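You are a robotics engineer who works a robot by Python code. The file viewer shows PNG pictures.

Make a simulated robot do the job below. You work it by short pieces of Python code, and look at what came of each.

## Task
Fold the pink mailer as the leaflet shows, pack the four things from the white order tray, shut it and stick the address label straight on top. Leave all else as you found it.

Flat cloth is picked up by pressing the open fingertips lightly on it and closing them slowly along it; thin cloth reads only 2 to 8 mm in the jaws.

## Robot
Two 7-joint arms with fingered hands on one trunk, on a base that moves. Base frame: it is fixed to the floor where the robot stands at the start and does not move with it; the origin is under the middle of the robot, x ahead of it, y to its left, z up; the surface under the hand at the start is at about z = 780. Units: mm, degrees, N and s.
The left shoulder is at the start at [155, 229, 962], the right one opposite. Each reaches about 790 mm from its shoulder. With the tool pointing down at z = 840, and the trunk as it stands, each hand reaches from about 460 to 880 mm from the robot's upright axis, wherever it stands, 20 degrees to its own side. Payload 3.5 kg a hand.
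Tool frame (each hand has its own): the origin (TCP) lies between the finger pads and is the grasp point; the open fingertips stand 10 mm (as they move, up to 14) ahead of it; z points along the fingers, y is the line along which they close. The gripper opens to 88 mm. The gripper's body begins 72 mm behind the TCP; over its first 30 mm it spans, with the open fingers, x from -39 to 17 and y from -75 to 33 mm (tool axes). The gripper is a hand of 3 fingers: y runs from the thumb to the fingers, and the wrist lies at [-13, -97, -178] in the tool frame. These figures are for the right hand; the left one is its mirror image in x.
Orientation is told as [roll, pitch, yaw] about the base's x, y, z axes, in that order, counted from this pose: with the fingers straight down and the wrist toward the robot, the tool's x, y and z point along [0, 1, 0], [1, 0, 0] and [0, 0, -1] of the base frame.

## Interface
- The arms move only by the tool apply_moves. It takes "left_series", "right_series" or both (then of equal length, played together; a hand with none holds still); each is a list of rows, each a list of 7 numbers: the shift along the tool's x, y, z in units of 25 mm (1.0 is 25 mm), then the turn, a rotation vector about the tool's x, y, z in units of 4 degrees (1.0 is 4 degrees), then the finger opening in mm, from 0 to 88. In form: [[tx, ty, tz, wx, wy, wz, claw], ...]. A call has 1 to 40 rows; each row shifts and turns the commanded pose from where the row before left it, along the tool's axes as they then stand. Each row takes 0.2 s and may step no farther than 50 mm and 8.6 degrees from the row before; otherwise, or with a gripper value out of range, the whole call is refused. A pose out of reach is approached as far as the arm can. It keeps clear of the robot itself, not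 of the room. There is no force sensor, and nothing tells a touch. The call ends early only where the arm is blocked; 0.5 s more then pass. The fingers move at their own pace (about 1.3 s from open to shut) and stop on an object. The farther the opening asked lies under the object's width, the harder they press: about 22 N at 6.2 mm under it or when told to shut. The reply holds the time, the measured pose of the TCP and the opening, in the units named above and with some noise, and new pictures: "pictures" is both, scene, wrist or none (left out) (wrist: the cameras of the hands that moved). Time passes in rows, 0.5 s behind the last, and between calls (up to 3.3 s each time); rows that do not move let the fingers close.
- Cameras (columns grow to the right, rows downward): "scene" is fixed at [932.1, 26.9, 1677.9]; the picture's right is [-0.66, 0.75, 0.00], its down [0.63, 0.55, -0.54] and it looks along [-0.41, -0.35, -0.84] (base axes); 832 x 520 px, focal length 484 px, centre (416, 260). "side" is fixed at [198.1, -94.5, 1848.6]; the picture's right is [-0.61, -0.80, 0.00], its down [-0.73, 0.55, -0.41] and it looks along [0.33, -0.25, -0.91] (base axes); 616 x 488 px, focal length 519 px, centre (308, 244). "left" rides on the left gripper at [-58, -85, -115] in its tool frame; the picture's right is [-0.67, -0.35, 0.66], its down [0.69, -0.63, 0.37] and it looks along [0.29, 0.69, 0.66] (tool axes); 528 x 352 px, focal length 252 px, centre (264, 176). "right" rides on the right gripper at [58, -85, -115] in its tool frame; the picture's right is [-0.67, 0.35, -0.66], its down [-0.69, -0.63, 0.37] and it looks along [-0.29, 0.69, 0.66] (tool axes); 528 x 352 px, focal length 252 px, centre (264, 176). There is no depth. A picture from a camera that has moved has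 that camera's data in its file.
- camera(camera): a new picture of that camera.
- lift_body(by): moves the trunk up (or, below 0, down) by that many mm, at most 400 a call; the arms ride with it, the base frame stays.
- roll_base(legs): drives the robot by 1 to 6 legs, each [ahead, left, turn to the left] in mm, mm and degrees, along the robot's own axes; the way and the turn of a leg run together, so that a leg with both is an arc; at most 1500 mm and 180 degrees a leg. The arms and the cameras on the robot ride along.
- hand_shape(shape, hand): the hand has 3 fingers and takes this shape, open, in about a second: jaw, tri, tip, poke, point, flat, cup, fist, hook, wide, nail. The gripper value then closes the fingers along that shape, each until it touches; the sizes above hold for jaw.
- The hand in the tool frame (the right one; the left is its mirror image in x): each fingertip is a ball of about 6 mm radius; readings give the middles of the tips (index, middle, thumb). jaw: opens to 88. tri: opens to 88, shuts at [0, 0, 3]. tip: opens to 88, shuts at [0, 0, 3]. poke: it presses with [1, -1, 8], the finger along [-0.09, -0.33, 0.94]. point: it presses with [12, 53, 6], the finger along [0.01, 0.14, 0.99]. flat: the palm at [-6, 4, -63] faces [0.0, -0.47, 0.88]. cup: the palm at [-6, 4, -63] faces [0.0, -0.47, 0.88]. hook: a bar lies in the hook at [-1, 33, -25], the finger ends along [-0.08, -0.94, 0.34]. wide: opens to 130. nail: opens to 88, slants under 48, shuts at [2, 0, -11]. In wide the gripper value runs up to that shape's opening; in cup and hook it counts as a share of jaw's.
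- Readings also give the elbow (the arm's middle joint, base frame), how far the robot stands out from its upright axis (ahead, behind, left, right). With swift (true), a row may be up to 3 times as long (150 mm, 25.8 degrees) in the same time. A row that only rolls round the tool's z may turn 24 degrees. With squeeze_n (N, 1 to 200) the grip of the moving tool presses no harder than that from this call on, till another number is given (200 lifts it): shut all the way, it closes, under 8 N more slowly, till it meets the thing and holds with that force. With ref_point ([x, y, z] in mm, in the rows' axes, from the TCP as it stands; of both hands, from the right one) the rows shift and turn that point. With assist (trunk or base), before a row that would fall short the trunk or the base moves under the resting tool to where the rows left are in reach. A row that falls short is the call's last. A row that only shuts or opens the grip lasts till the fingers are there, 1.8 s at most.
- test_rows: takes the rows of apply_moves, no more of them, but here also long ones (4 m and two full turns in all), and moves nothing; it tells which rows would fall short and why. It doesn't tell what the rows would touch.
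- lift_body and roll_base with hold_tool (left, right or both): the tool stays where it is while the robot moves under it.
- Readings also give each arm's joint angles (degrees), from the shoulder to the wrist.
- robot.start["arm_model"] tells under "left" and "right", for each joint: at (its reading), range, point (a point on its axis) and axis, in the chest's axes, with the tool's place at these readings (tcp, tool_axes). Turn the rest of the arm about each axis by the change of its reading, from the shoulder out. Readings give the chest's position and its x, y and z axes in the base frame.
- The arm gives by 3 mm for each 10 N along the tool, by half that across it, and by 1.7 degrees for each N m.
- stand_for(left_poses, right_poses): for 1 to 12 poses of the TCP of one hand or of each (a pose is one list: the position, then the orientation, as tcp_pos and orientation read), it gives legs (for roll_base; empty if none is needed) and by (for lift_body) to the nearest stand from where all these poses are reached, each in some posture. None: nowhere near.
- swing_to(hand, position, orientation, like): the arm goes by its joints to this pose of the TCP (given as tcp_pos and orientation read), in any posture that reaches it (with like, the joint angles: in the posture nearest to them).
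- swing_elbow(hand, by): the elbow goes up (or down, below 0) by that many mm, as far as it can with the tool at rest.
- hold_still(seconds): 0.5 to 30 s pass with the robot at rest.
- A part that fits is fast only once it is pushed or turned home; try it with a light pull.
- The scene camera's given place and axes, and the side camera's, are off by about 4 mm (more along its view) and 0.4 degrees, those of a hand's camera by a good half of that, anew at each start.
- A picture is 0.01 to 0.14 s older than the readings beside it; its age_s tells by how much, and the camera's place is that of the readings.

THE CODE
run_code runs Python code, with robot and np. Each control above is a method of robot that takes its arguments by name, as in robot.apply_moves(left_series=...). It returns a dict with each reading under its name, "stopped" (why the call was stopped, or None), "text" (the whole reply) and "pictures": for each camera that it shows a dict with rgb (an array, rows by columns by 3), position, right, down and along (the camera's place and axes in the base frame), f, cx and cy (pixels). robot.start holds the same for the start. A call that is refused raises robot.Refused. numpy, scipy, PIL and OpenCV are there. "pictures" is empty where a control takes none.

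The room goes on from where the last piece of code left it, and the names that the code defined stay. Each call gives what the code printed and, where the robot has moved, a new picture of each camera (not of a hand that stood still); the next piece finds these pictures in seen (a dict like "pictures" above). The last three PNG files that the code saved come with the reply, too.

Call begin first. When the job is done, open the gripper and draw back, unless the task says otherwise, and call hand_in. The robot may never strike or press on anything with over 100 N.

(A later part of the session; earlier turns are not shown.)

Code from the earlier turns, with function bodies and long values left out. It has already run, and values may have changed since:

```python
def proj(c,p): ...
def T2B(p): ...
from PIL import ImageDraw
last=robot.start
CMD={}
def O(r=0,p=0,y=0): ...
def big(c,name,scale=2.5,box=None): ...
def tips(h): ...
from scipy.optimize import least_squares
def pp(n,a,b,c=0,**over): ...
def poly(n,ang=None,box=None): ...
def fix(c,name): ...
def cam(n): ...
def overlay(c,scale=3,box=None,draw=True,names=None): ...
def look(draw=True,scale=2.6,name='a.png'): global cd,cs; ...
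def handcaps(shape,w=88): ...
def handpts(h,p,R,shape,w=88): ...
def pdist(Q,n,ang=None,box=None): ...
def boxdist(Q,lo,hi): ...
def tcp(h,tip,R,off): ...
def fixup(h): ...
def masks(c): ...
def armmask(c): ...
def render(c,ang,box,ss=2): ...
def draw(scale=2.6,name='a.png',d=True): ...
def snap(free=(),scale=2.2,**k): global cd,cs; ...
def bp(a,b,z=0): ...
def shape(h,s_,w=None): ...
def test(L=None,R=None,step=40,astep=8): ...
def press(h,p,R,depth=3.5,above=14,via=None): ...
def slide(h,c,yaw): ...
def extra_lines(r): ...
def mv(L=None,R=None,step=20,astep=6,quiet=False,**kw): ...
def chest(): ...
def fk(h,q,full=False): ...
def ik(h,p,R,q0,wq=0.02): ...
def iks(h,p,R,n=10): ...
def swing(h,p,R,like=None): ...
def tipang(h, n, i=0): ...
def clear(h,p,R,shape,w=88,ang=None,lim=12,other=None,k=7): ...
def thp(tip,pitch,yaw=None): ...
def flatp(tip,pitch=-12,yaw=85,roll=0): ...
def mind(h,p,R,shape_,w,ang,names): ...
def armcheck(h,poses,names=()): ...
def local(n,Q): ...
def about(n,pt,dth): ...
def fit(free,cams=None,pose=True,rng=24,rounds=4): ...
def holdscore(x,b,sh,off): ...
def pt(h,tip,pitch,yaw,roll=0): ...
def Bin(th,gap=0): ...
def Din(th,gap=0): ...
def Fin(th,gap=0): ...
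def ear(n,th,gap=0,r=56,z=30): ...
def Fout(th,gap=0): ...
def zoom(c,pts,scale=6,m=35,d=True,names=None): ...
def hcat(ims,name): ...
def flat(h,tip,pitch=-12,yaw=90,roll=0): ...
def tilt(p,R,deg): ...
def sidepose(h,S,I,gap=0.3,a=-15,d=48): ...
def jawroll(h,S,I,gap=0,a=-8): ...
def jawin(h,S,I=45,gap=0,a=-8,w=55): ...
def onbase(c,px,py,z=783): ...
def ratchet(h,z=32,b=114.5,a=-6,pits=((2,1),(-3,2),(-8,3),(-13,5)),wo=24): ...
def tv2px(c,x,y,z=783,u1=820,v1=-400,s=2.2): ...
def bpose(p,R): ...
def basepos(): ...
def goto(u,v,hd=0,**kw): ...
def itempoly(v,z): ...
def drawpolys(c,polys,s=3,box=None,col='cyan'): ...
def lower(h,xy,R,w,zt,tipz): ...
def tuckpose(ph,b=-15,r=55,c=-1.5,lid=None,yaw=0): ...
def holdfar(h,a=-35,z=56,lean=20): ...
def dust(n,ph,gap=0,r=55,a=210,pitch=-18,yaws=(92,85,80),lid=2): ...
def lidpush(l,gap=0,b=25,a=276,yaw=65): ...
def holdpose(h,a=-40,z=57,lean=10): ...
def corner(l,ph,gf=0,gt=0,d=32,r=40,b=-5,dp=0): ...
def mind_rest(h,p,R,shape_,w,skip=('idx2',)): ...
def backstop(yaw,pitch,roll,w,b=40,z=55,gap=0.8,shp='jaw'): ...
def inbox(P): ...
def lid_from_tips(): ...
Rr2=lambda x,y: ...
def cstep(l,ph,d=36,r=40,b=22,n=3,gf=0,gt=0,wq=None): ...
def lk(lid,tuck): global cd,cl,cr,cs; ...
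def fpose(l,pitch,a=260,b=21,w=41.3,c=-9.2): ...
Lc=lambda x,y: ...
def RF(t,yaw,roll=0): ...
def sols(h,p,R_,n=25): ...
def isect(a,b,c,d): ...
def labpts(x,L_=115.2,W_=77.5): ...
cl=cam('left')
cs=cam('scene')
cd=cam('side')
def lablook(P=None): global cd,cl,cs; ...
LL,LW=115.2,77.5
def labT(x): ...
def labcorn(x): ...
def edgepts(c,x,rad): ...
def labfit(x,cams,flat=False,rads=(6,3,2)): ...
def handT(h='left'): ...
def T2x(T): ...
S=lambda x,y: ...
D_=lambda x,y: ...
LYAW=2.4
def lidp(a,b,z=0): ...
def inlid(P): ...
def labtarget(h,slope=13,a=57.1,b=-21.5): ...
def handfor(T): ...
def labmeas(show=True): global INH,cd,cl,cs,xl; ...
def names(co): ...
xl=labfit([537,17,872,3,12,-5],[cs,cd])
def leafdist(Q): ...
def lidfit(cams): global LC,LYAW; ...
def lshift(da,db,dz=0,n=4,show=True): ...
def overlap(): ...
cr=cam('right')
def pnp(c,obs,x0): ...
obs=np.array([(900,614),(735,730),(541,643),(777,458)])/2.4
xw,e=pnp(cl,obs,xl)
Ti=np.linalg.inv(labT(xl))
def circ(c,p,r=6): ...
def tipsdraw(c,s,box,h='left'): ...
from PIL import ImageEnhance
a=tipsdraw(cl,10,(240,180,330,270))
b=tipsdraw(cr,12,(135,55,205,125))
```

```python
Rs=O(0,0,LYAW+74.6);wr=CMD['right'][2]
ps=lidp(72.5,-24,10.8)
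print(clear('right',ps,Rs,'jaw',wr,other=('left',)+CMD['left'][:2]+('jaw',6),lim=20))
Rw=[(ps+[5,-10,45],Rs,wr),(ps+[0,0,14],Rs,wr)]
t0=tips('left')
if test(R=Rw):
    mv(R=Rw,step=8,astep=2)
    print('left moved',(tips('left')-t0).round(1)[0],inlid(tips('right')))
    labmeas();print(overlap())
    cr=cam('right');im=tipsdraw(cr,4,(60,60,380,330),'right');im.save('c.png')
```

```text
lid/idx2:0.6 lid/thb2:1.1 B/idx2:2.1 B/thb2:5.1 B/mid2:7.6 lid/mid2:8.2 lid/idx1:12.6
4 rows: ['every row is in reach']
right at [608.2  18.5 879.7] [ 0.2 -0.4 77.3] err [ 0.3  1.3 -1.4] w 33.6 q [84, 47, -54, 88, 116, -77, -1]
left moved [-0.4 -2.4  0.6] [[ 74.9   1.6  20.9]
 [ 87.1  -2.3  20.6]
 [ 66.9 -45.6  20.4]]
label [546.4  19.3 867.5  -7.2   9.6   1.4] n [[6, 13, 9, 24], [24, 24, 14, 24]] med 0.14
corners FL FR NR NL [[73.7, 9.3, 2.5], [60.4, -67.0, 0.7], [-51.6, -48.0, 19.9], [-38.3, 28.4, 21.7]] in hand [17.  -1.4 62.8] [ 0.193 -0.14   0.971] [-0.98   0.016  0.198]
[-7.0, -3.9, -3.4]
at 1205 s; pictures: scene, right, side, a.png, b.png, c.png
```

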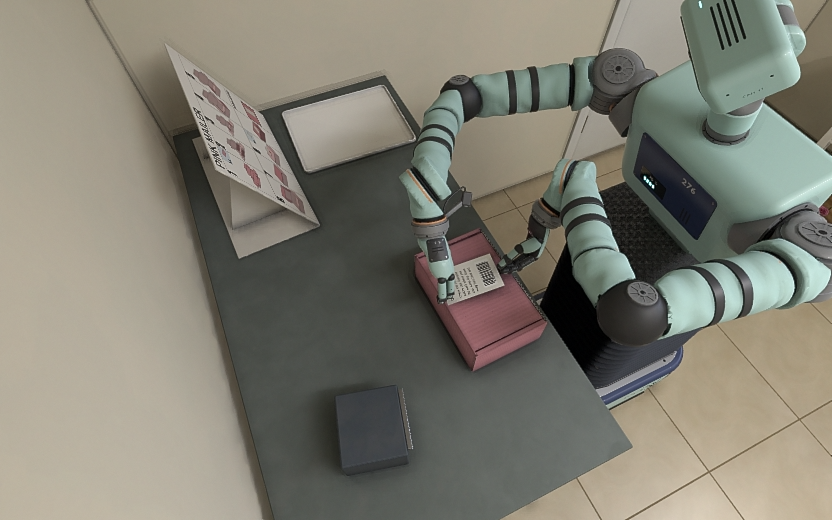

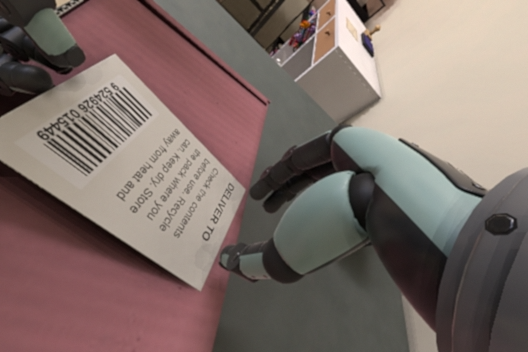

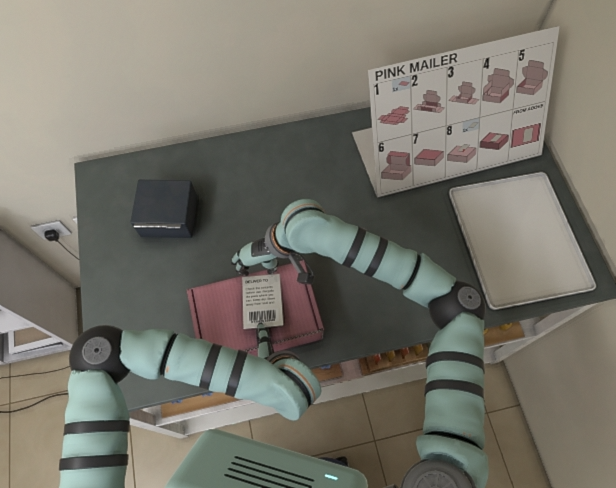

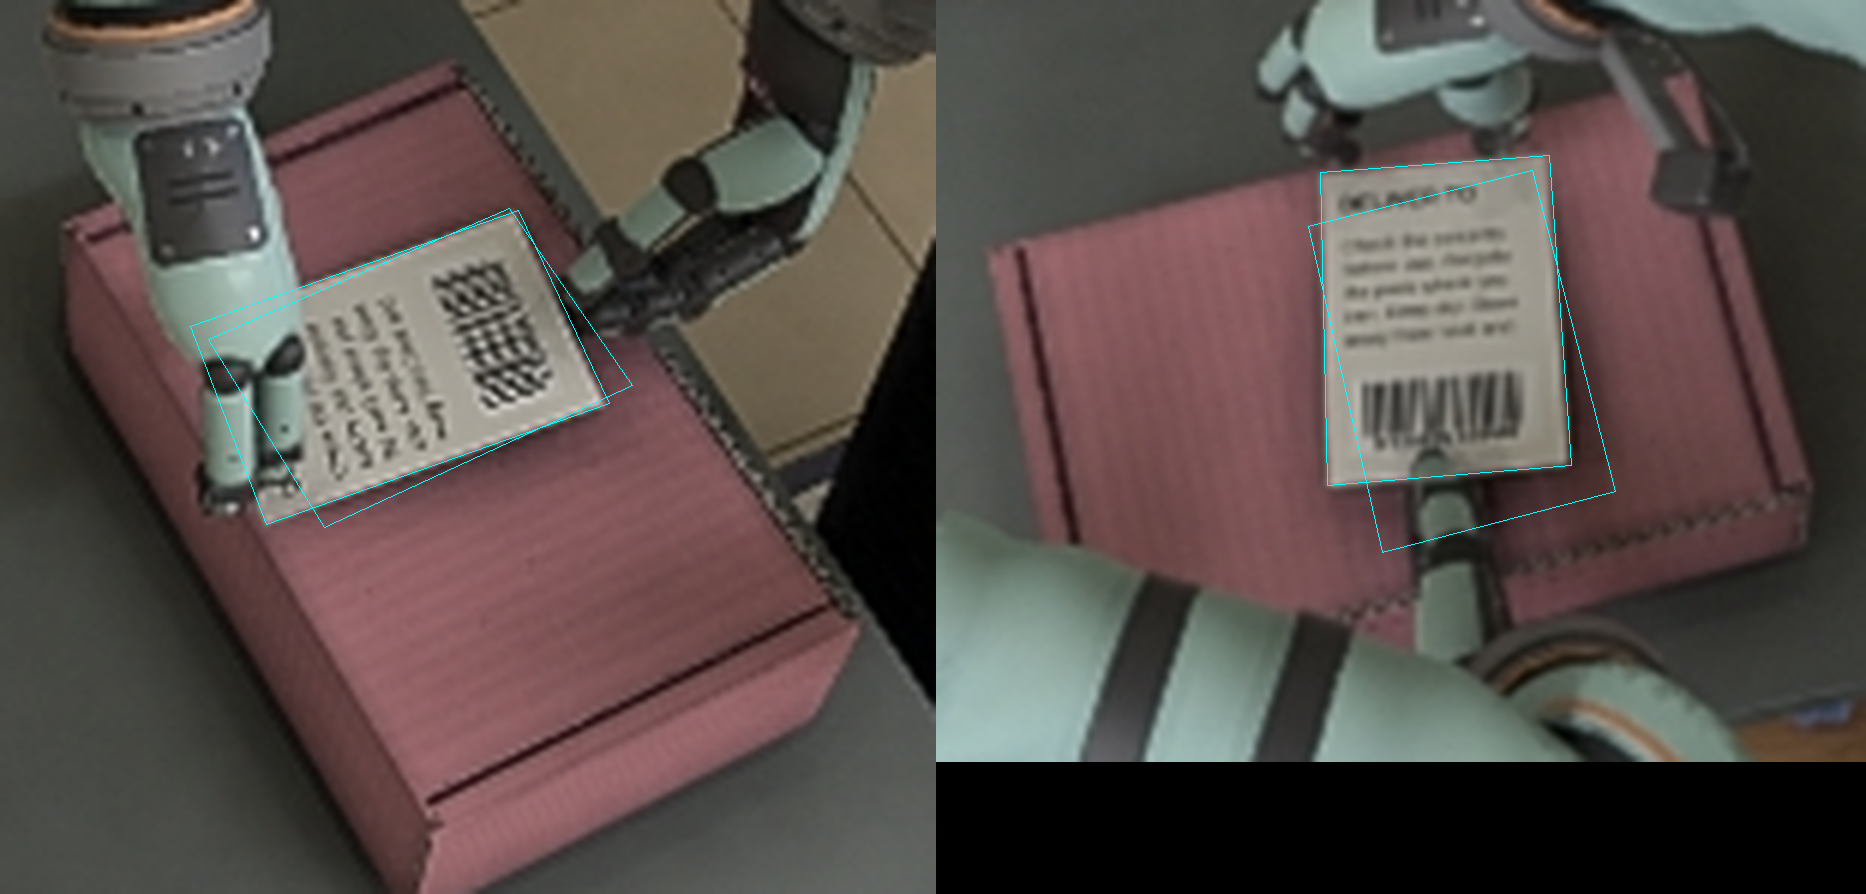

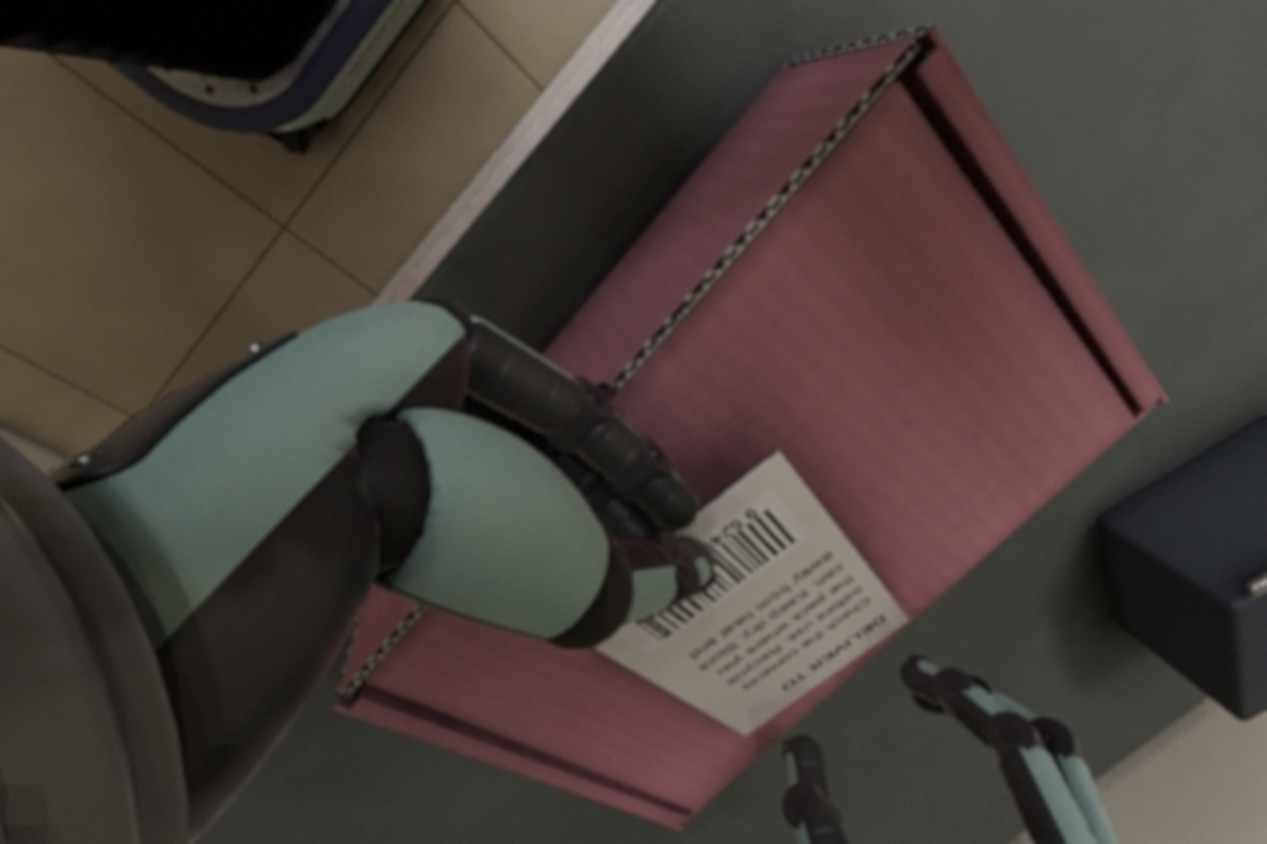

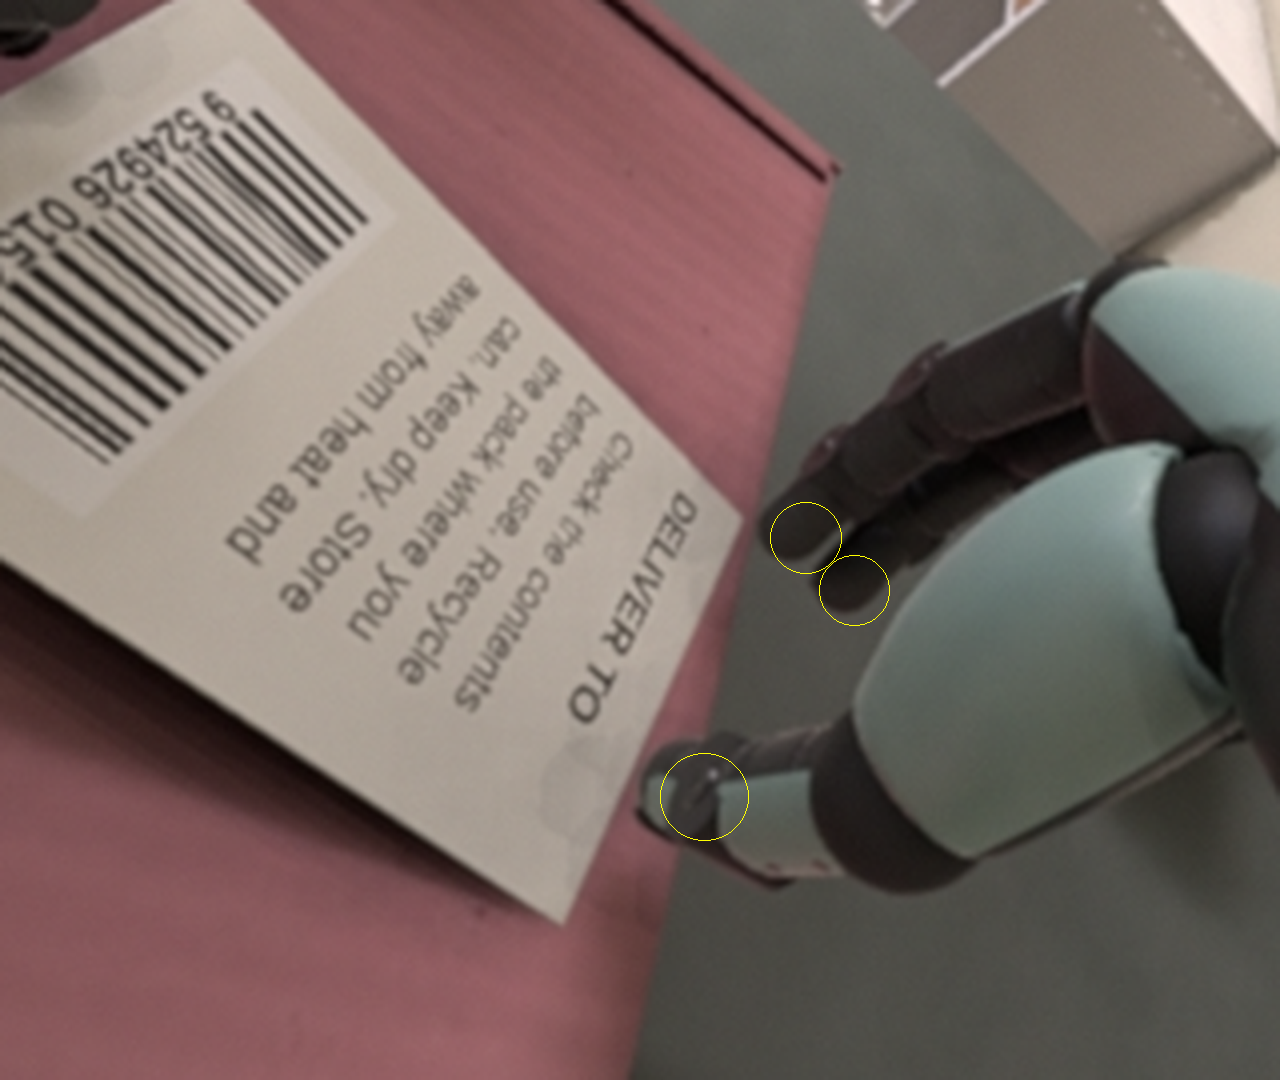

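```python
a=tipsdraw(cr,8,(0,20,130,150));b=tipsdraw(cl,10,(225,180,315,290));hcat([ImageEnhance.Brightness(a).enhance(1.6),ImageEnhance.Brightness(b).enhance(1.6)],'a.png')
Ti=np.linalg.inv(labT(xl));print([( (Ti@np.r_[t,1])[:3]+[LL/2,0,0]).round(1) for t in tips('left')],last['left_fingertips'])
print([(k,v.get('age_s')) for k,v in seen.items()])
x_=labfit(xl,[seen['scene'],seen['side']]);print(inlid(labcorn(x_)).tolist())
```

```text
[array([-7. ,  9.6,  1.8]), array([-3.9, -2.7, -2.2]), array([-3.4,  4.6, 15. ])] [[-5.0, 6.0, 1.7], [7.9, 9.4, 2.8], [0.1, -7.6, 2.4]]
[('scene', 0.068), ('right', 0.08), ('left', 0.097), ('side', 0.085)]
label [ 5.543e+02  1.610e+01  8.558e+02 -7.200e+00  8.200e+00 -1.000e-01] n [[2, 13, 2, 22], [24, 24, 14, 24]] med 0.09
[[81.5, 5.9, -8.7], [68.6, -70.5, -8.6], [-43.8, -51.6, 7.8], [-30.9, 24.8, 7.7]]
at 1205 s; pictures: a.png
```

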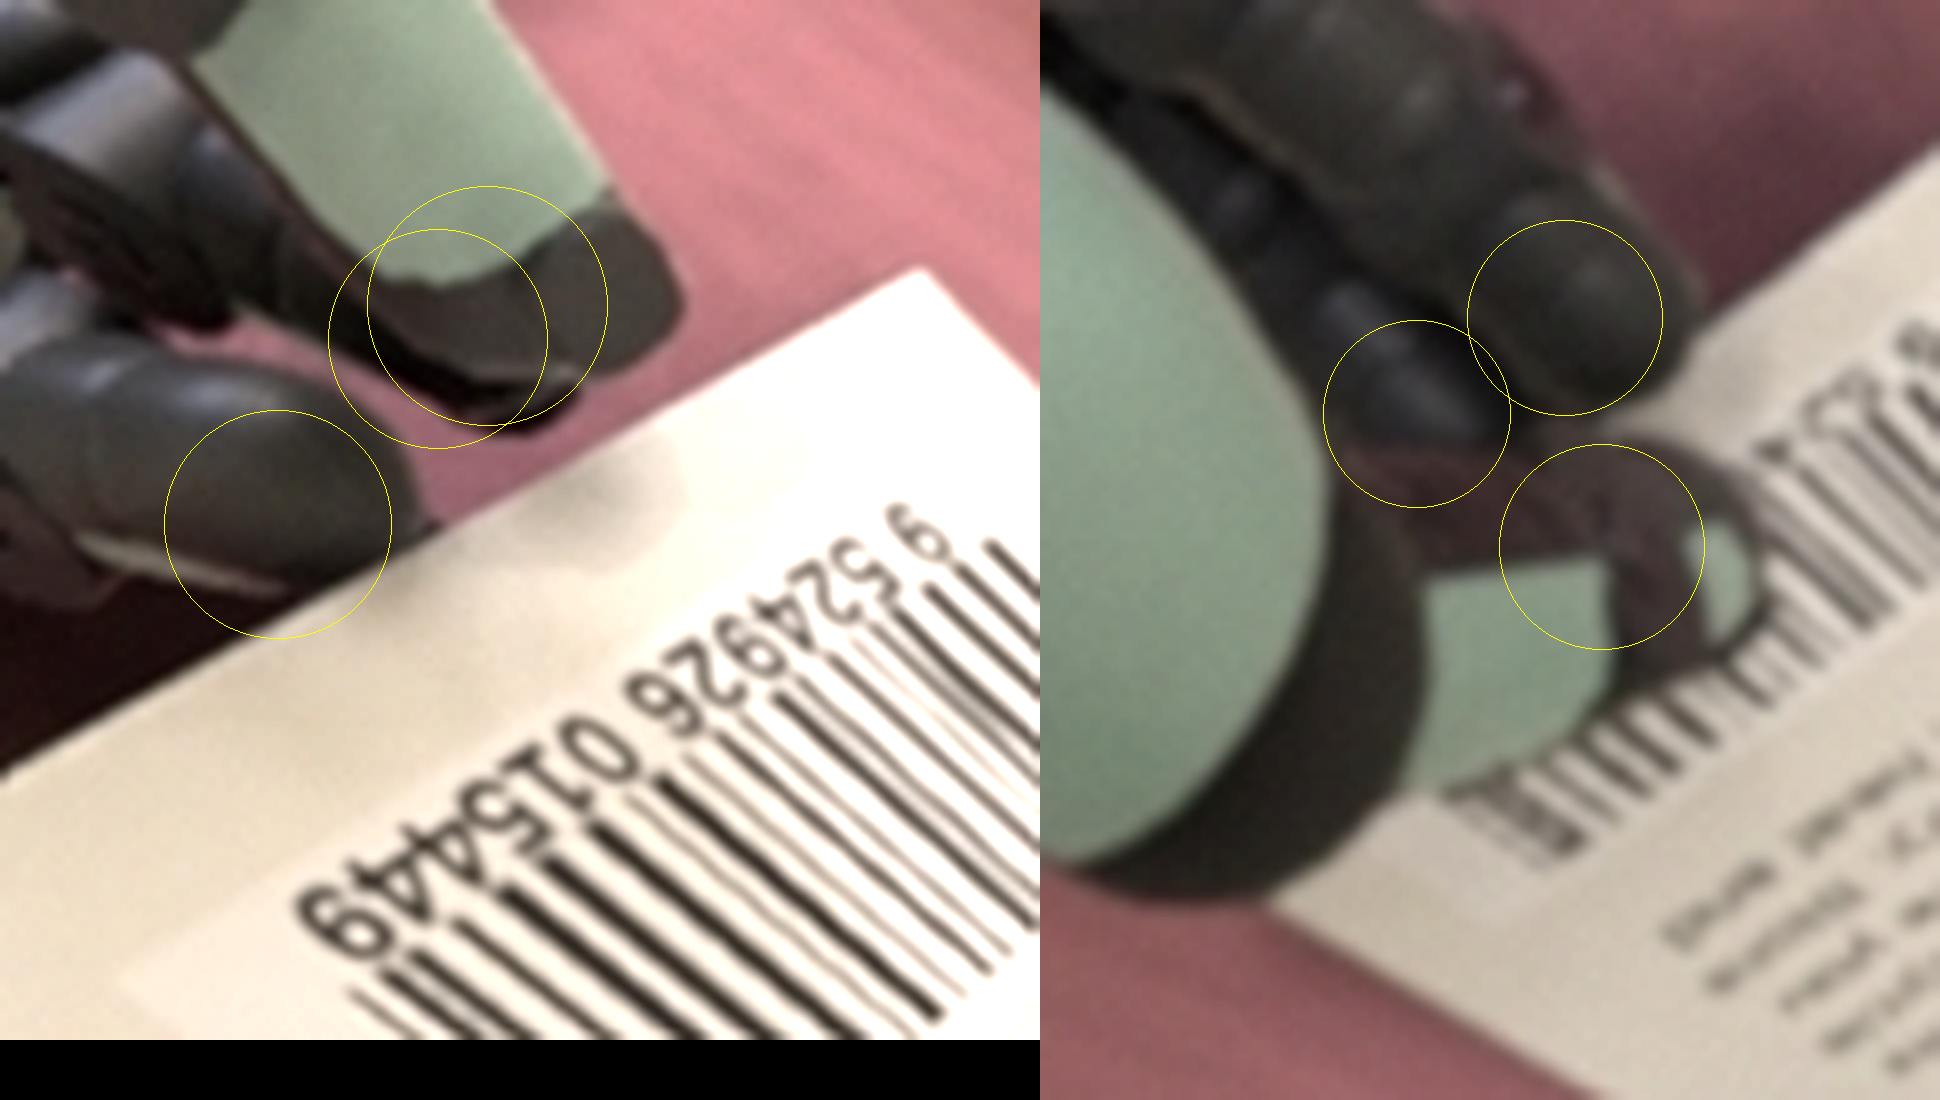

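```python
def y2x(y,roll=1.2):
    T=labT([0,0,0,LYAW+y[2],y[3],roll]);T[:3,3]=lidp(y[0],y[1],0.9)-T[:3,0]*LL/2;return T2x(T)
def labfit2(y,cams,rads=(6,3,2)):
    y=np.array(y,float)
    for rad in rads:
        E=[edgepts(c,y2x(y),rad) for c in cams]
        def res(y):
            r=[]
            for c,e in zip(cams,E):
                px=proj(c,T2B(labcorn(y2x(y))));k=e[:,0].astype(int);a=px[k];d=px[(k+1)%4]-a;d/=np.linalg.norm(d,axis=1)[:,None]
                r.append(d[:,0]*(e[:,2]-a[:,1])-d[:,1]*(e[:,1]-a[:,0]))
            return np.concatenate(r)
        o=least_squares(res,y,loss='cauchy',f_scale=0.3);y=o.x
    print('far mid a,b / yaw err / slope',y.round(1),'med',np.median(np.abs(o.fun)).round(2));return y
def lm(guess=None):
    global cs,cd,cl,cr,yl,xl
    cs=cam('scene');cd=cam('side');cl=cam('left');cr=cam('right')
    yl=labfit2(yl if guess is None else guess,[cs,cd]);xl=y2x(yl)
    Ti=np.linalg.inv(labT(xl));print(' left tips in label',[( (Ti@np.r_[t,1])[:3]+[LL/2,0,0]).round(1).tolist() for t in tips('left')])
    P=np.array([lidp(a,b,0) for a in(-85,85) for b in(-122,122)]);ims=[]
    for c in(cs,cd):
        _,bx=zoom(c,P,5,8,False);ims.append(drawpolys(c,[np.vstack([labcorn(xl),labcorn(xl)[:1]])],5,bx))
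    hcat(ims,'a.png');a=drawpolys(cr,[],3,(0,0,330,330));b=drawpolys(cl,[],4,(200,130,430,350));hcat([a,b],'b.png')
yl=labfit2([67,-29,-9.6,9.6],[cs,cd])
def lmove(da,db,dz=0,n=4):
    pl,Rl,wl=CMD['left'];t0=tips('left');d=lidp(da,db,dz)-lidp(0,0,0)
    mv(L=[(pl+d,Rl,wl,n)],step=5,quiet=True);print('moved',(inlid(tips('left'))-inlid(t0))[1])
lmove(1.8,-10,0.5,4)
lm(yl+[1,0,4.5,0])
```

```text
far mid a,b / yaw err / slope [ 67.3 -29.   -9.7   9.9] med 0.17
moved [ 3.5 -7.6  1.5]
far mid a,b / yaw err / slope [ 69.5 -29.6  -7.   10.4] med 0.18
 left tips in label [[-5.1, 9.6, 1.4], [-2.4, -3.9, -1.3], [-2.0, 4.2, 14.5]]
at 1206 s; pictures: scene, left, side, a.png, b.png
```

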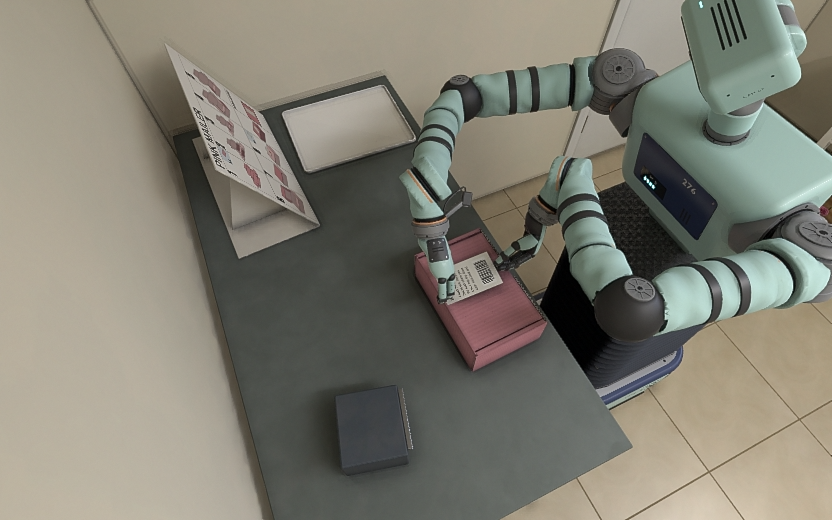

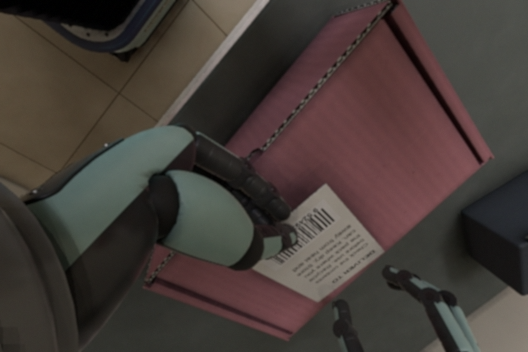

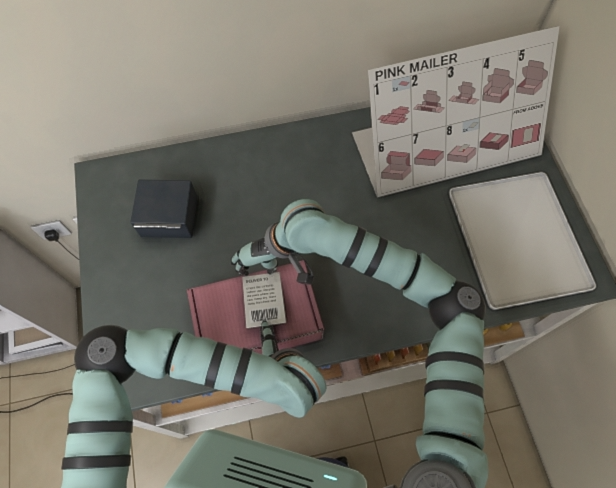

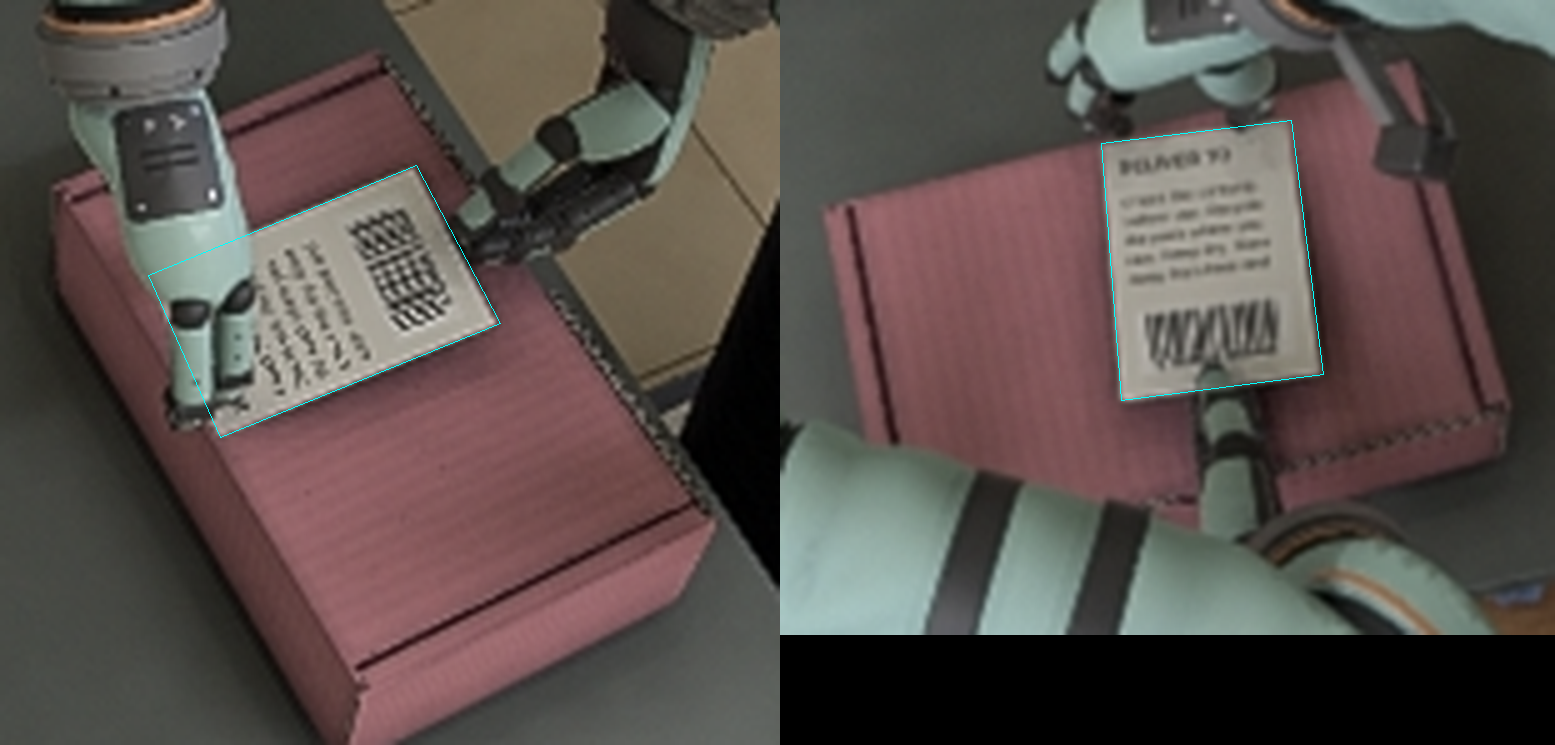

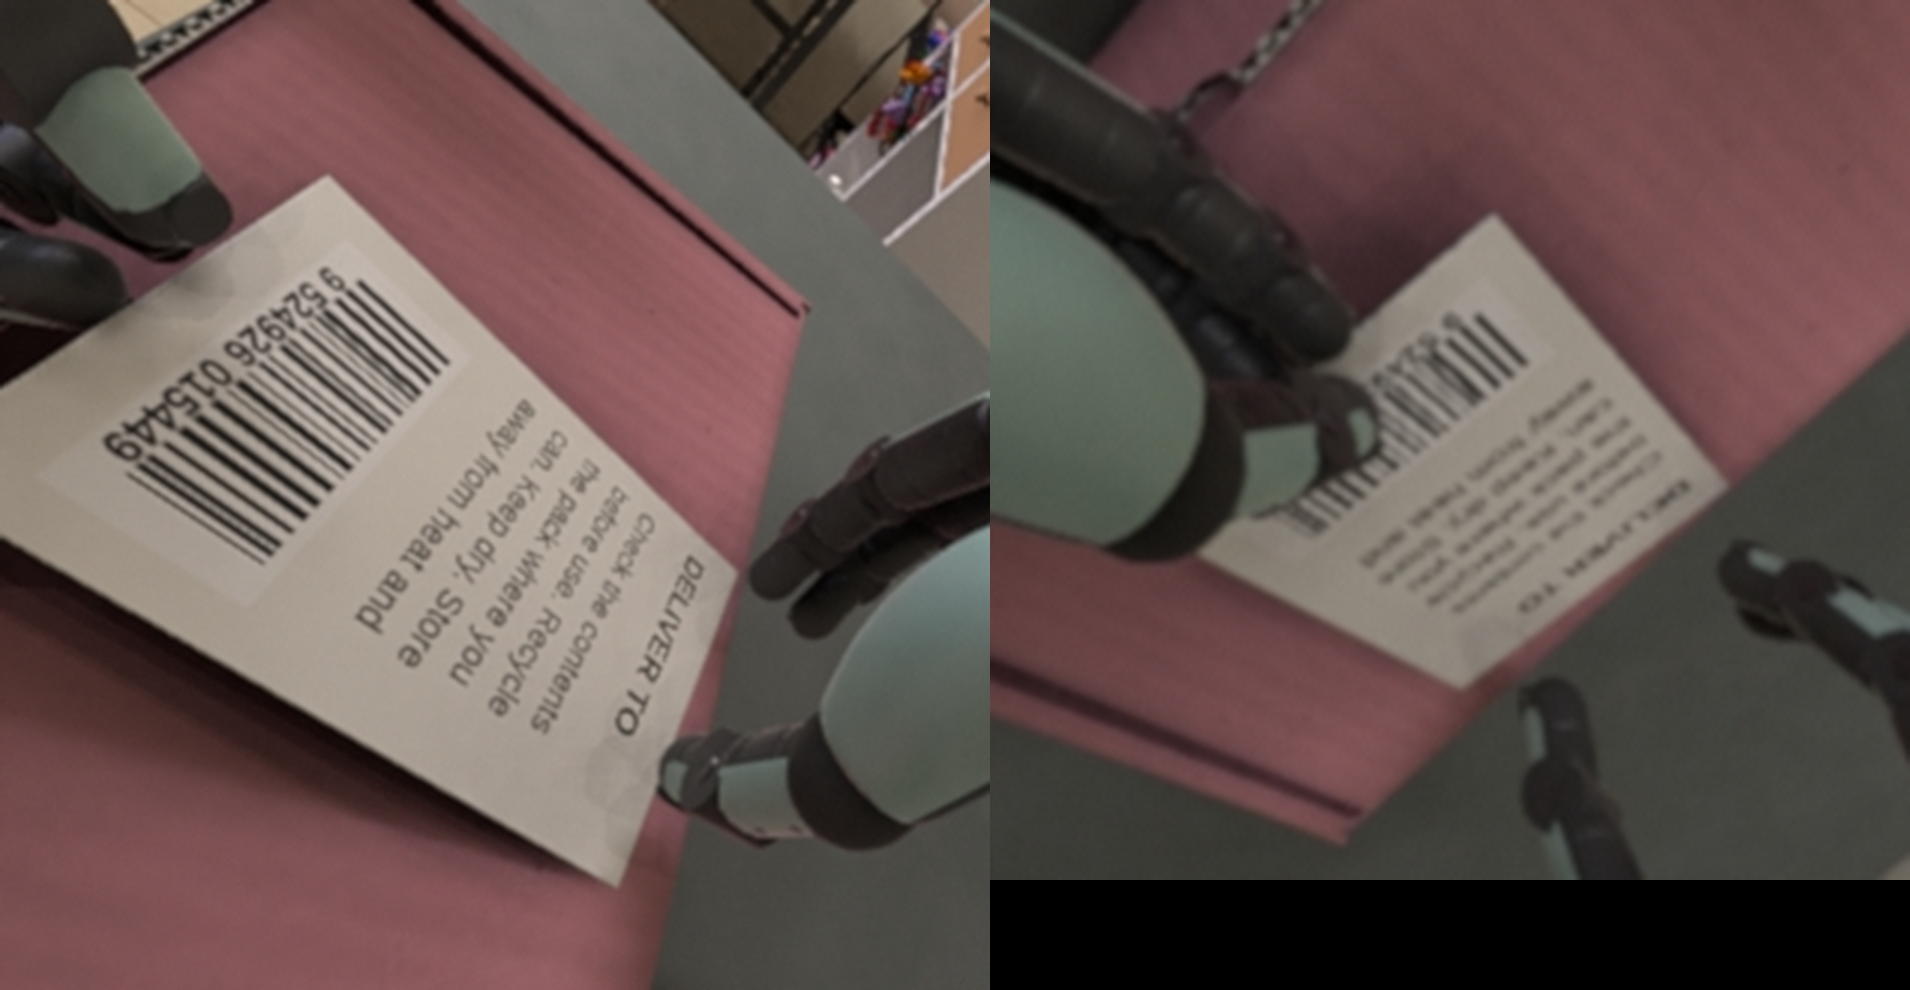

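```python
lmove(0.3,-14.5,0.3,6)
lm(yl+[0.5,0,6.5,0])
```

```text
moved [  1.3 -15.6   1. ]
far mid a,b / yaw err / slope [ 71.7 -30.1  -4.2  -0.1] med 0.16
 left tips in label [[-2.4, 2.2, 24.4], [-0.6, -12.9, 21.3], [2.8, -3.5, 36.8]]
at 1208 s; pictures: scene, left, side, a.png, b.png
```

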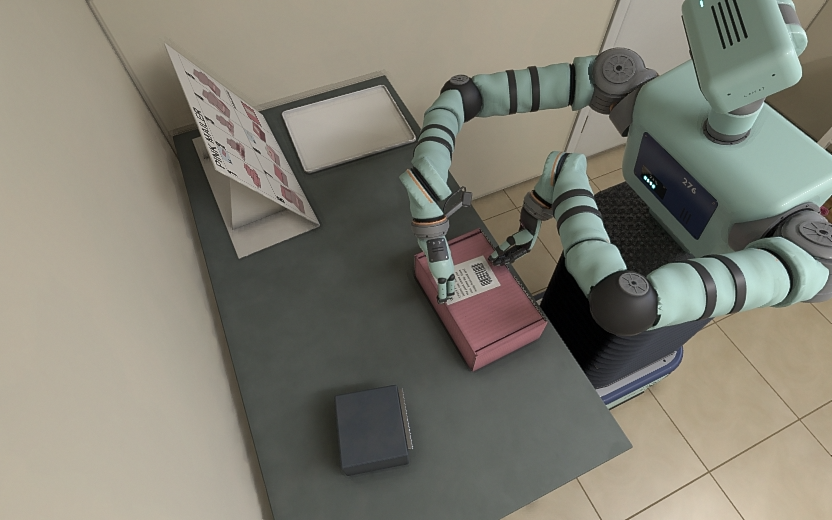

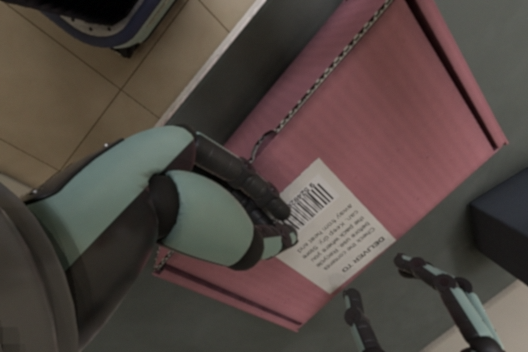

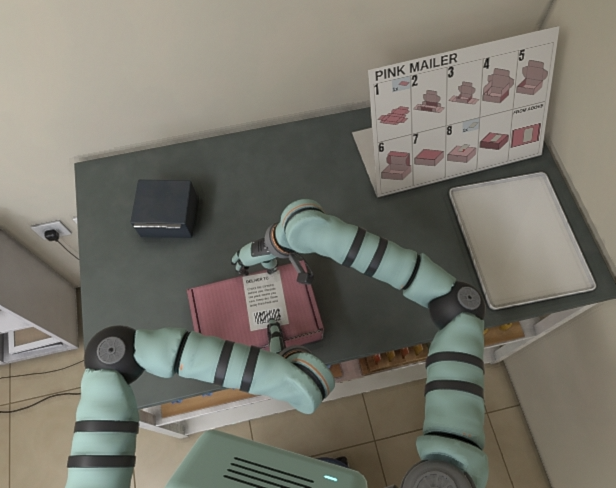

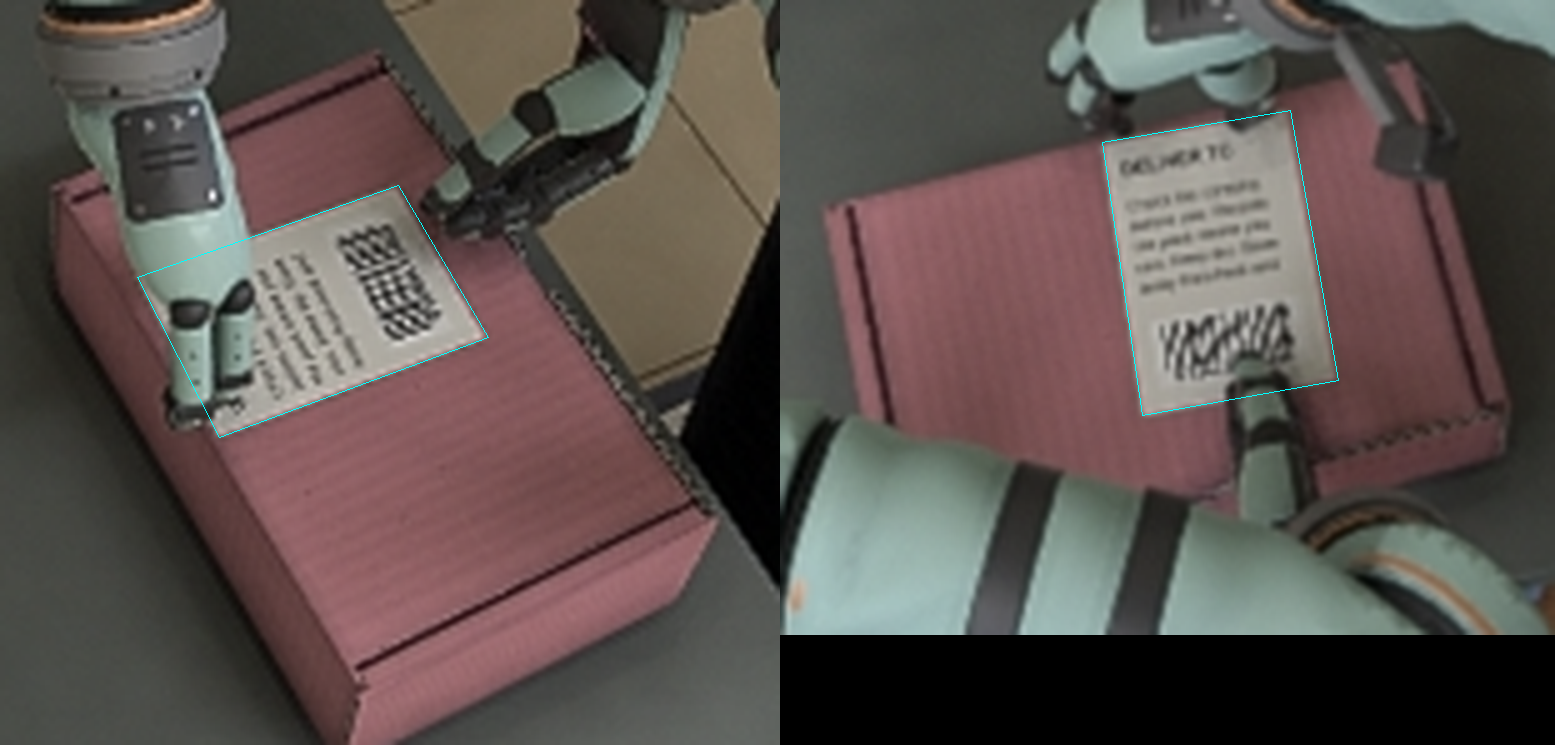

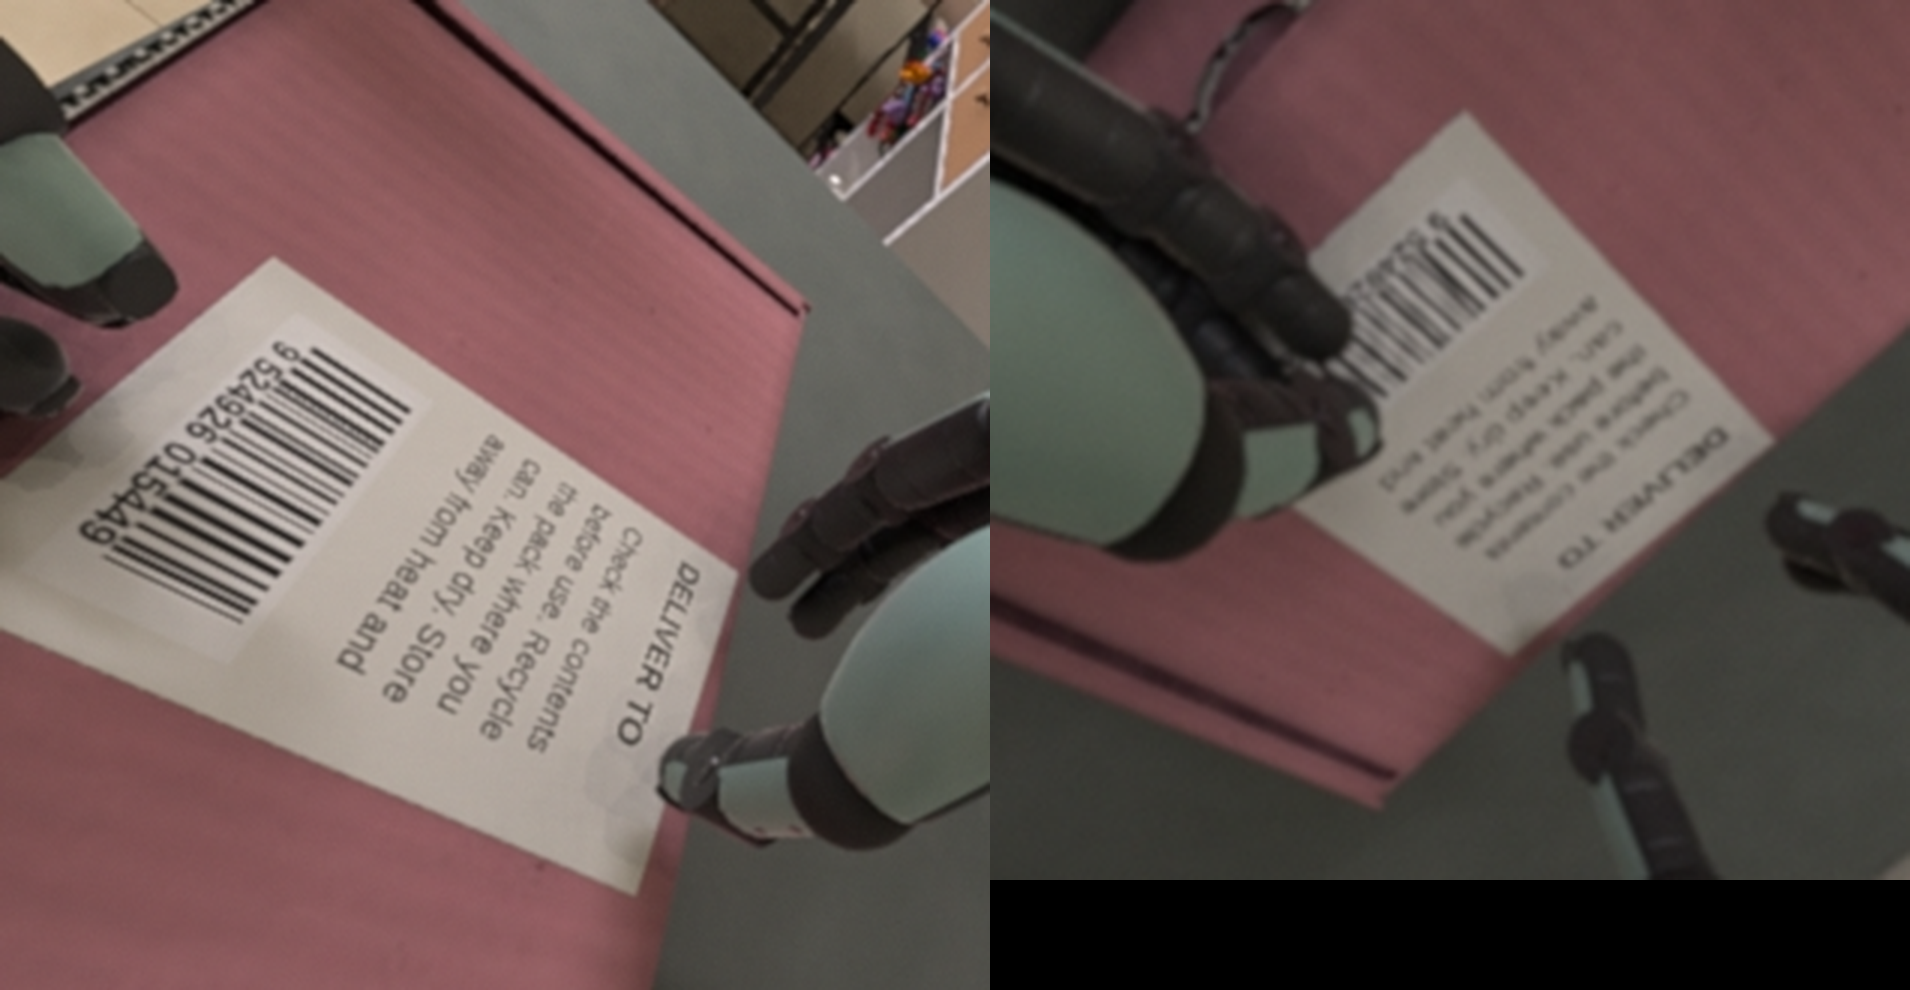

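```python
pl,Rl,wl=CMD['left']
def dl(da,db,dz=0): return lidp(da,db,dz)-lidp(0,0,0)
print(inlid(pl),inlid(tips('left')))
pb=lidp(-100,-25,-22)
L=[(pl+dl(-5,0,8),Rl,wl),(pl+dl(-55,0,8),Rl,wl),(pb,Rl,wl)]
ok=test(L=L+[(pb+dl(15,0),Rl,wl)]);armcheck('left',[(a,b) for a,b,c in L],['F','lid'])
for q in L: print(clear('left',q[0],q[1],'jaw',6,lim=25))
if ok:
    mv(L=L,step=10)
    lm()
    P=np.array([lidp(a,b,0) for a in(-85,85) for b in(-122,122)])
    a,ba=zoom(cs,P,6,10,False);b,bb=zoom(cd,P,6,10,False);print(ba,bb,a.width);hcat([a,b],'a.png');big(cl,'c.png',2.4)
    print(inlid(tips('left')),inlid(tips('right')))
```

```text
[[-47.3 -28.4  31.9]] [[-45.5 -19.8  25.1]
 [-44.8 -34.9  21.7]
 [-40.8 -26.   37.3]]
6 rows: ['every row is in reach']
left keep worst (135, 'F', 2) elbow z [1081, 1108, 1056]
left mid worst (153, 'F', 2) elbow z [1116, 1162, 1125]
lid/mid0:18.8 lid/mid1:19.3 tuck/mid0:19.7 F/mid0:19.8 tuck/mid1:20.5 F/mid1:20.8 lid/mid2:21.7

F/thb2:11.6 tuck/thb2:14.7 F/mid2:16.2 F/idx2:16.9 tuck/mid2:18.9 lid/thb2:19.4 tuck/idx2:19.6
left at [437.7  11.4 831.7] [-19.1  72.4 164.8] err [ 2.   2.5 -2.6] w 6.2 q [107, 11, -91, 115, 103, -128, -6]
far mid a,b / yaw err / slope [ 72.3 -30.   -4.   -0.7] med 0.21
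 left tips in label [[-54.3, 1.0, -32.5], [-54.6, -14.5, -33.4], [-50.8, -5.2, -15.5]]
(402, 216, 562, 369) (176, 246, 335, 377) 960
[[-96.3 -16.5 -33.5]
 [-97.7 -31.8 -34.8]
 [-93.5 -23.2 -16.6]] [[ 75.2   1.6  21. ]
 [ 87.5  -2.3  20.7]
 [ 67.2 -45.6  20.5]]
at 1211 s; pictures: scene, left, side, b.png, a.png, c.png
```

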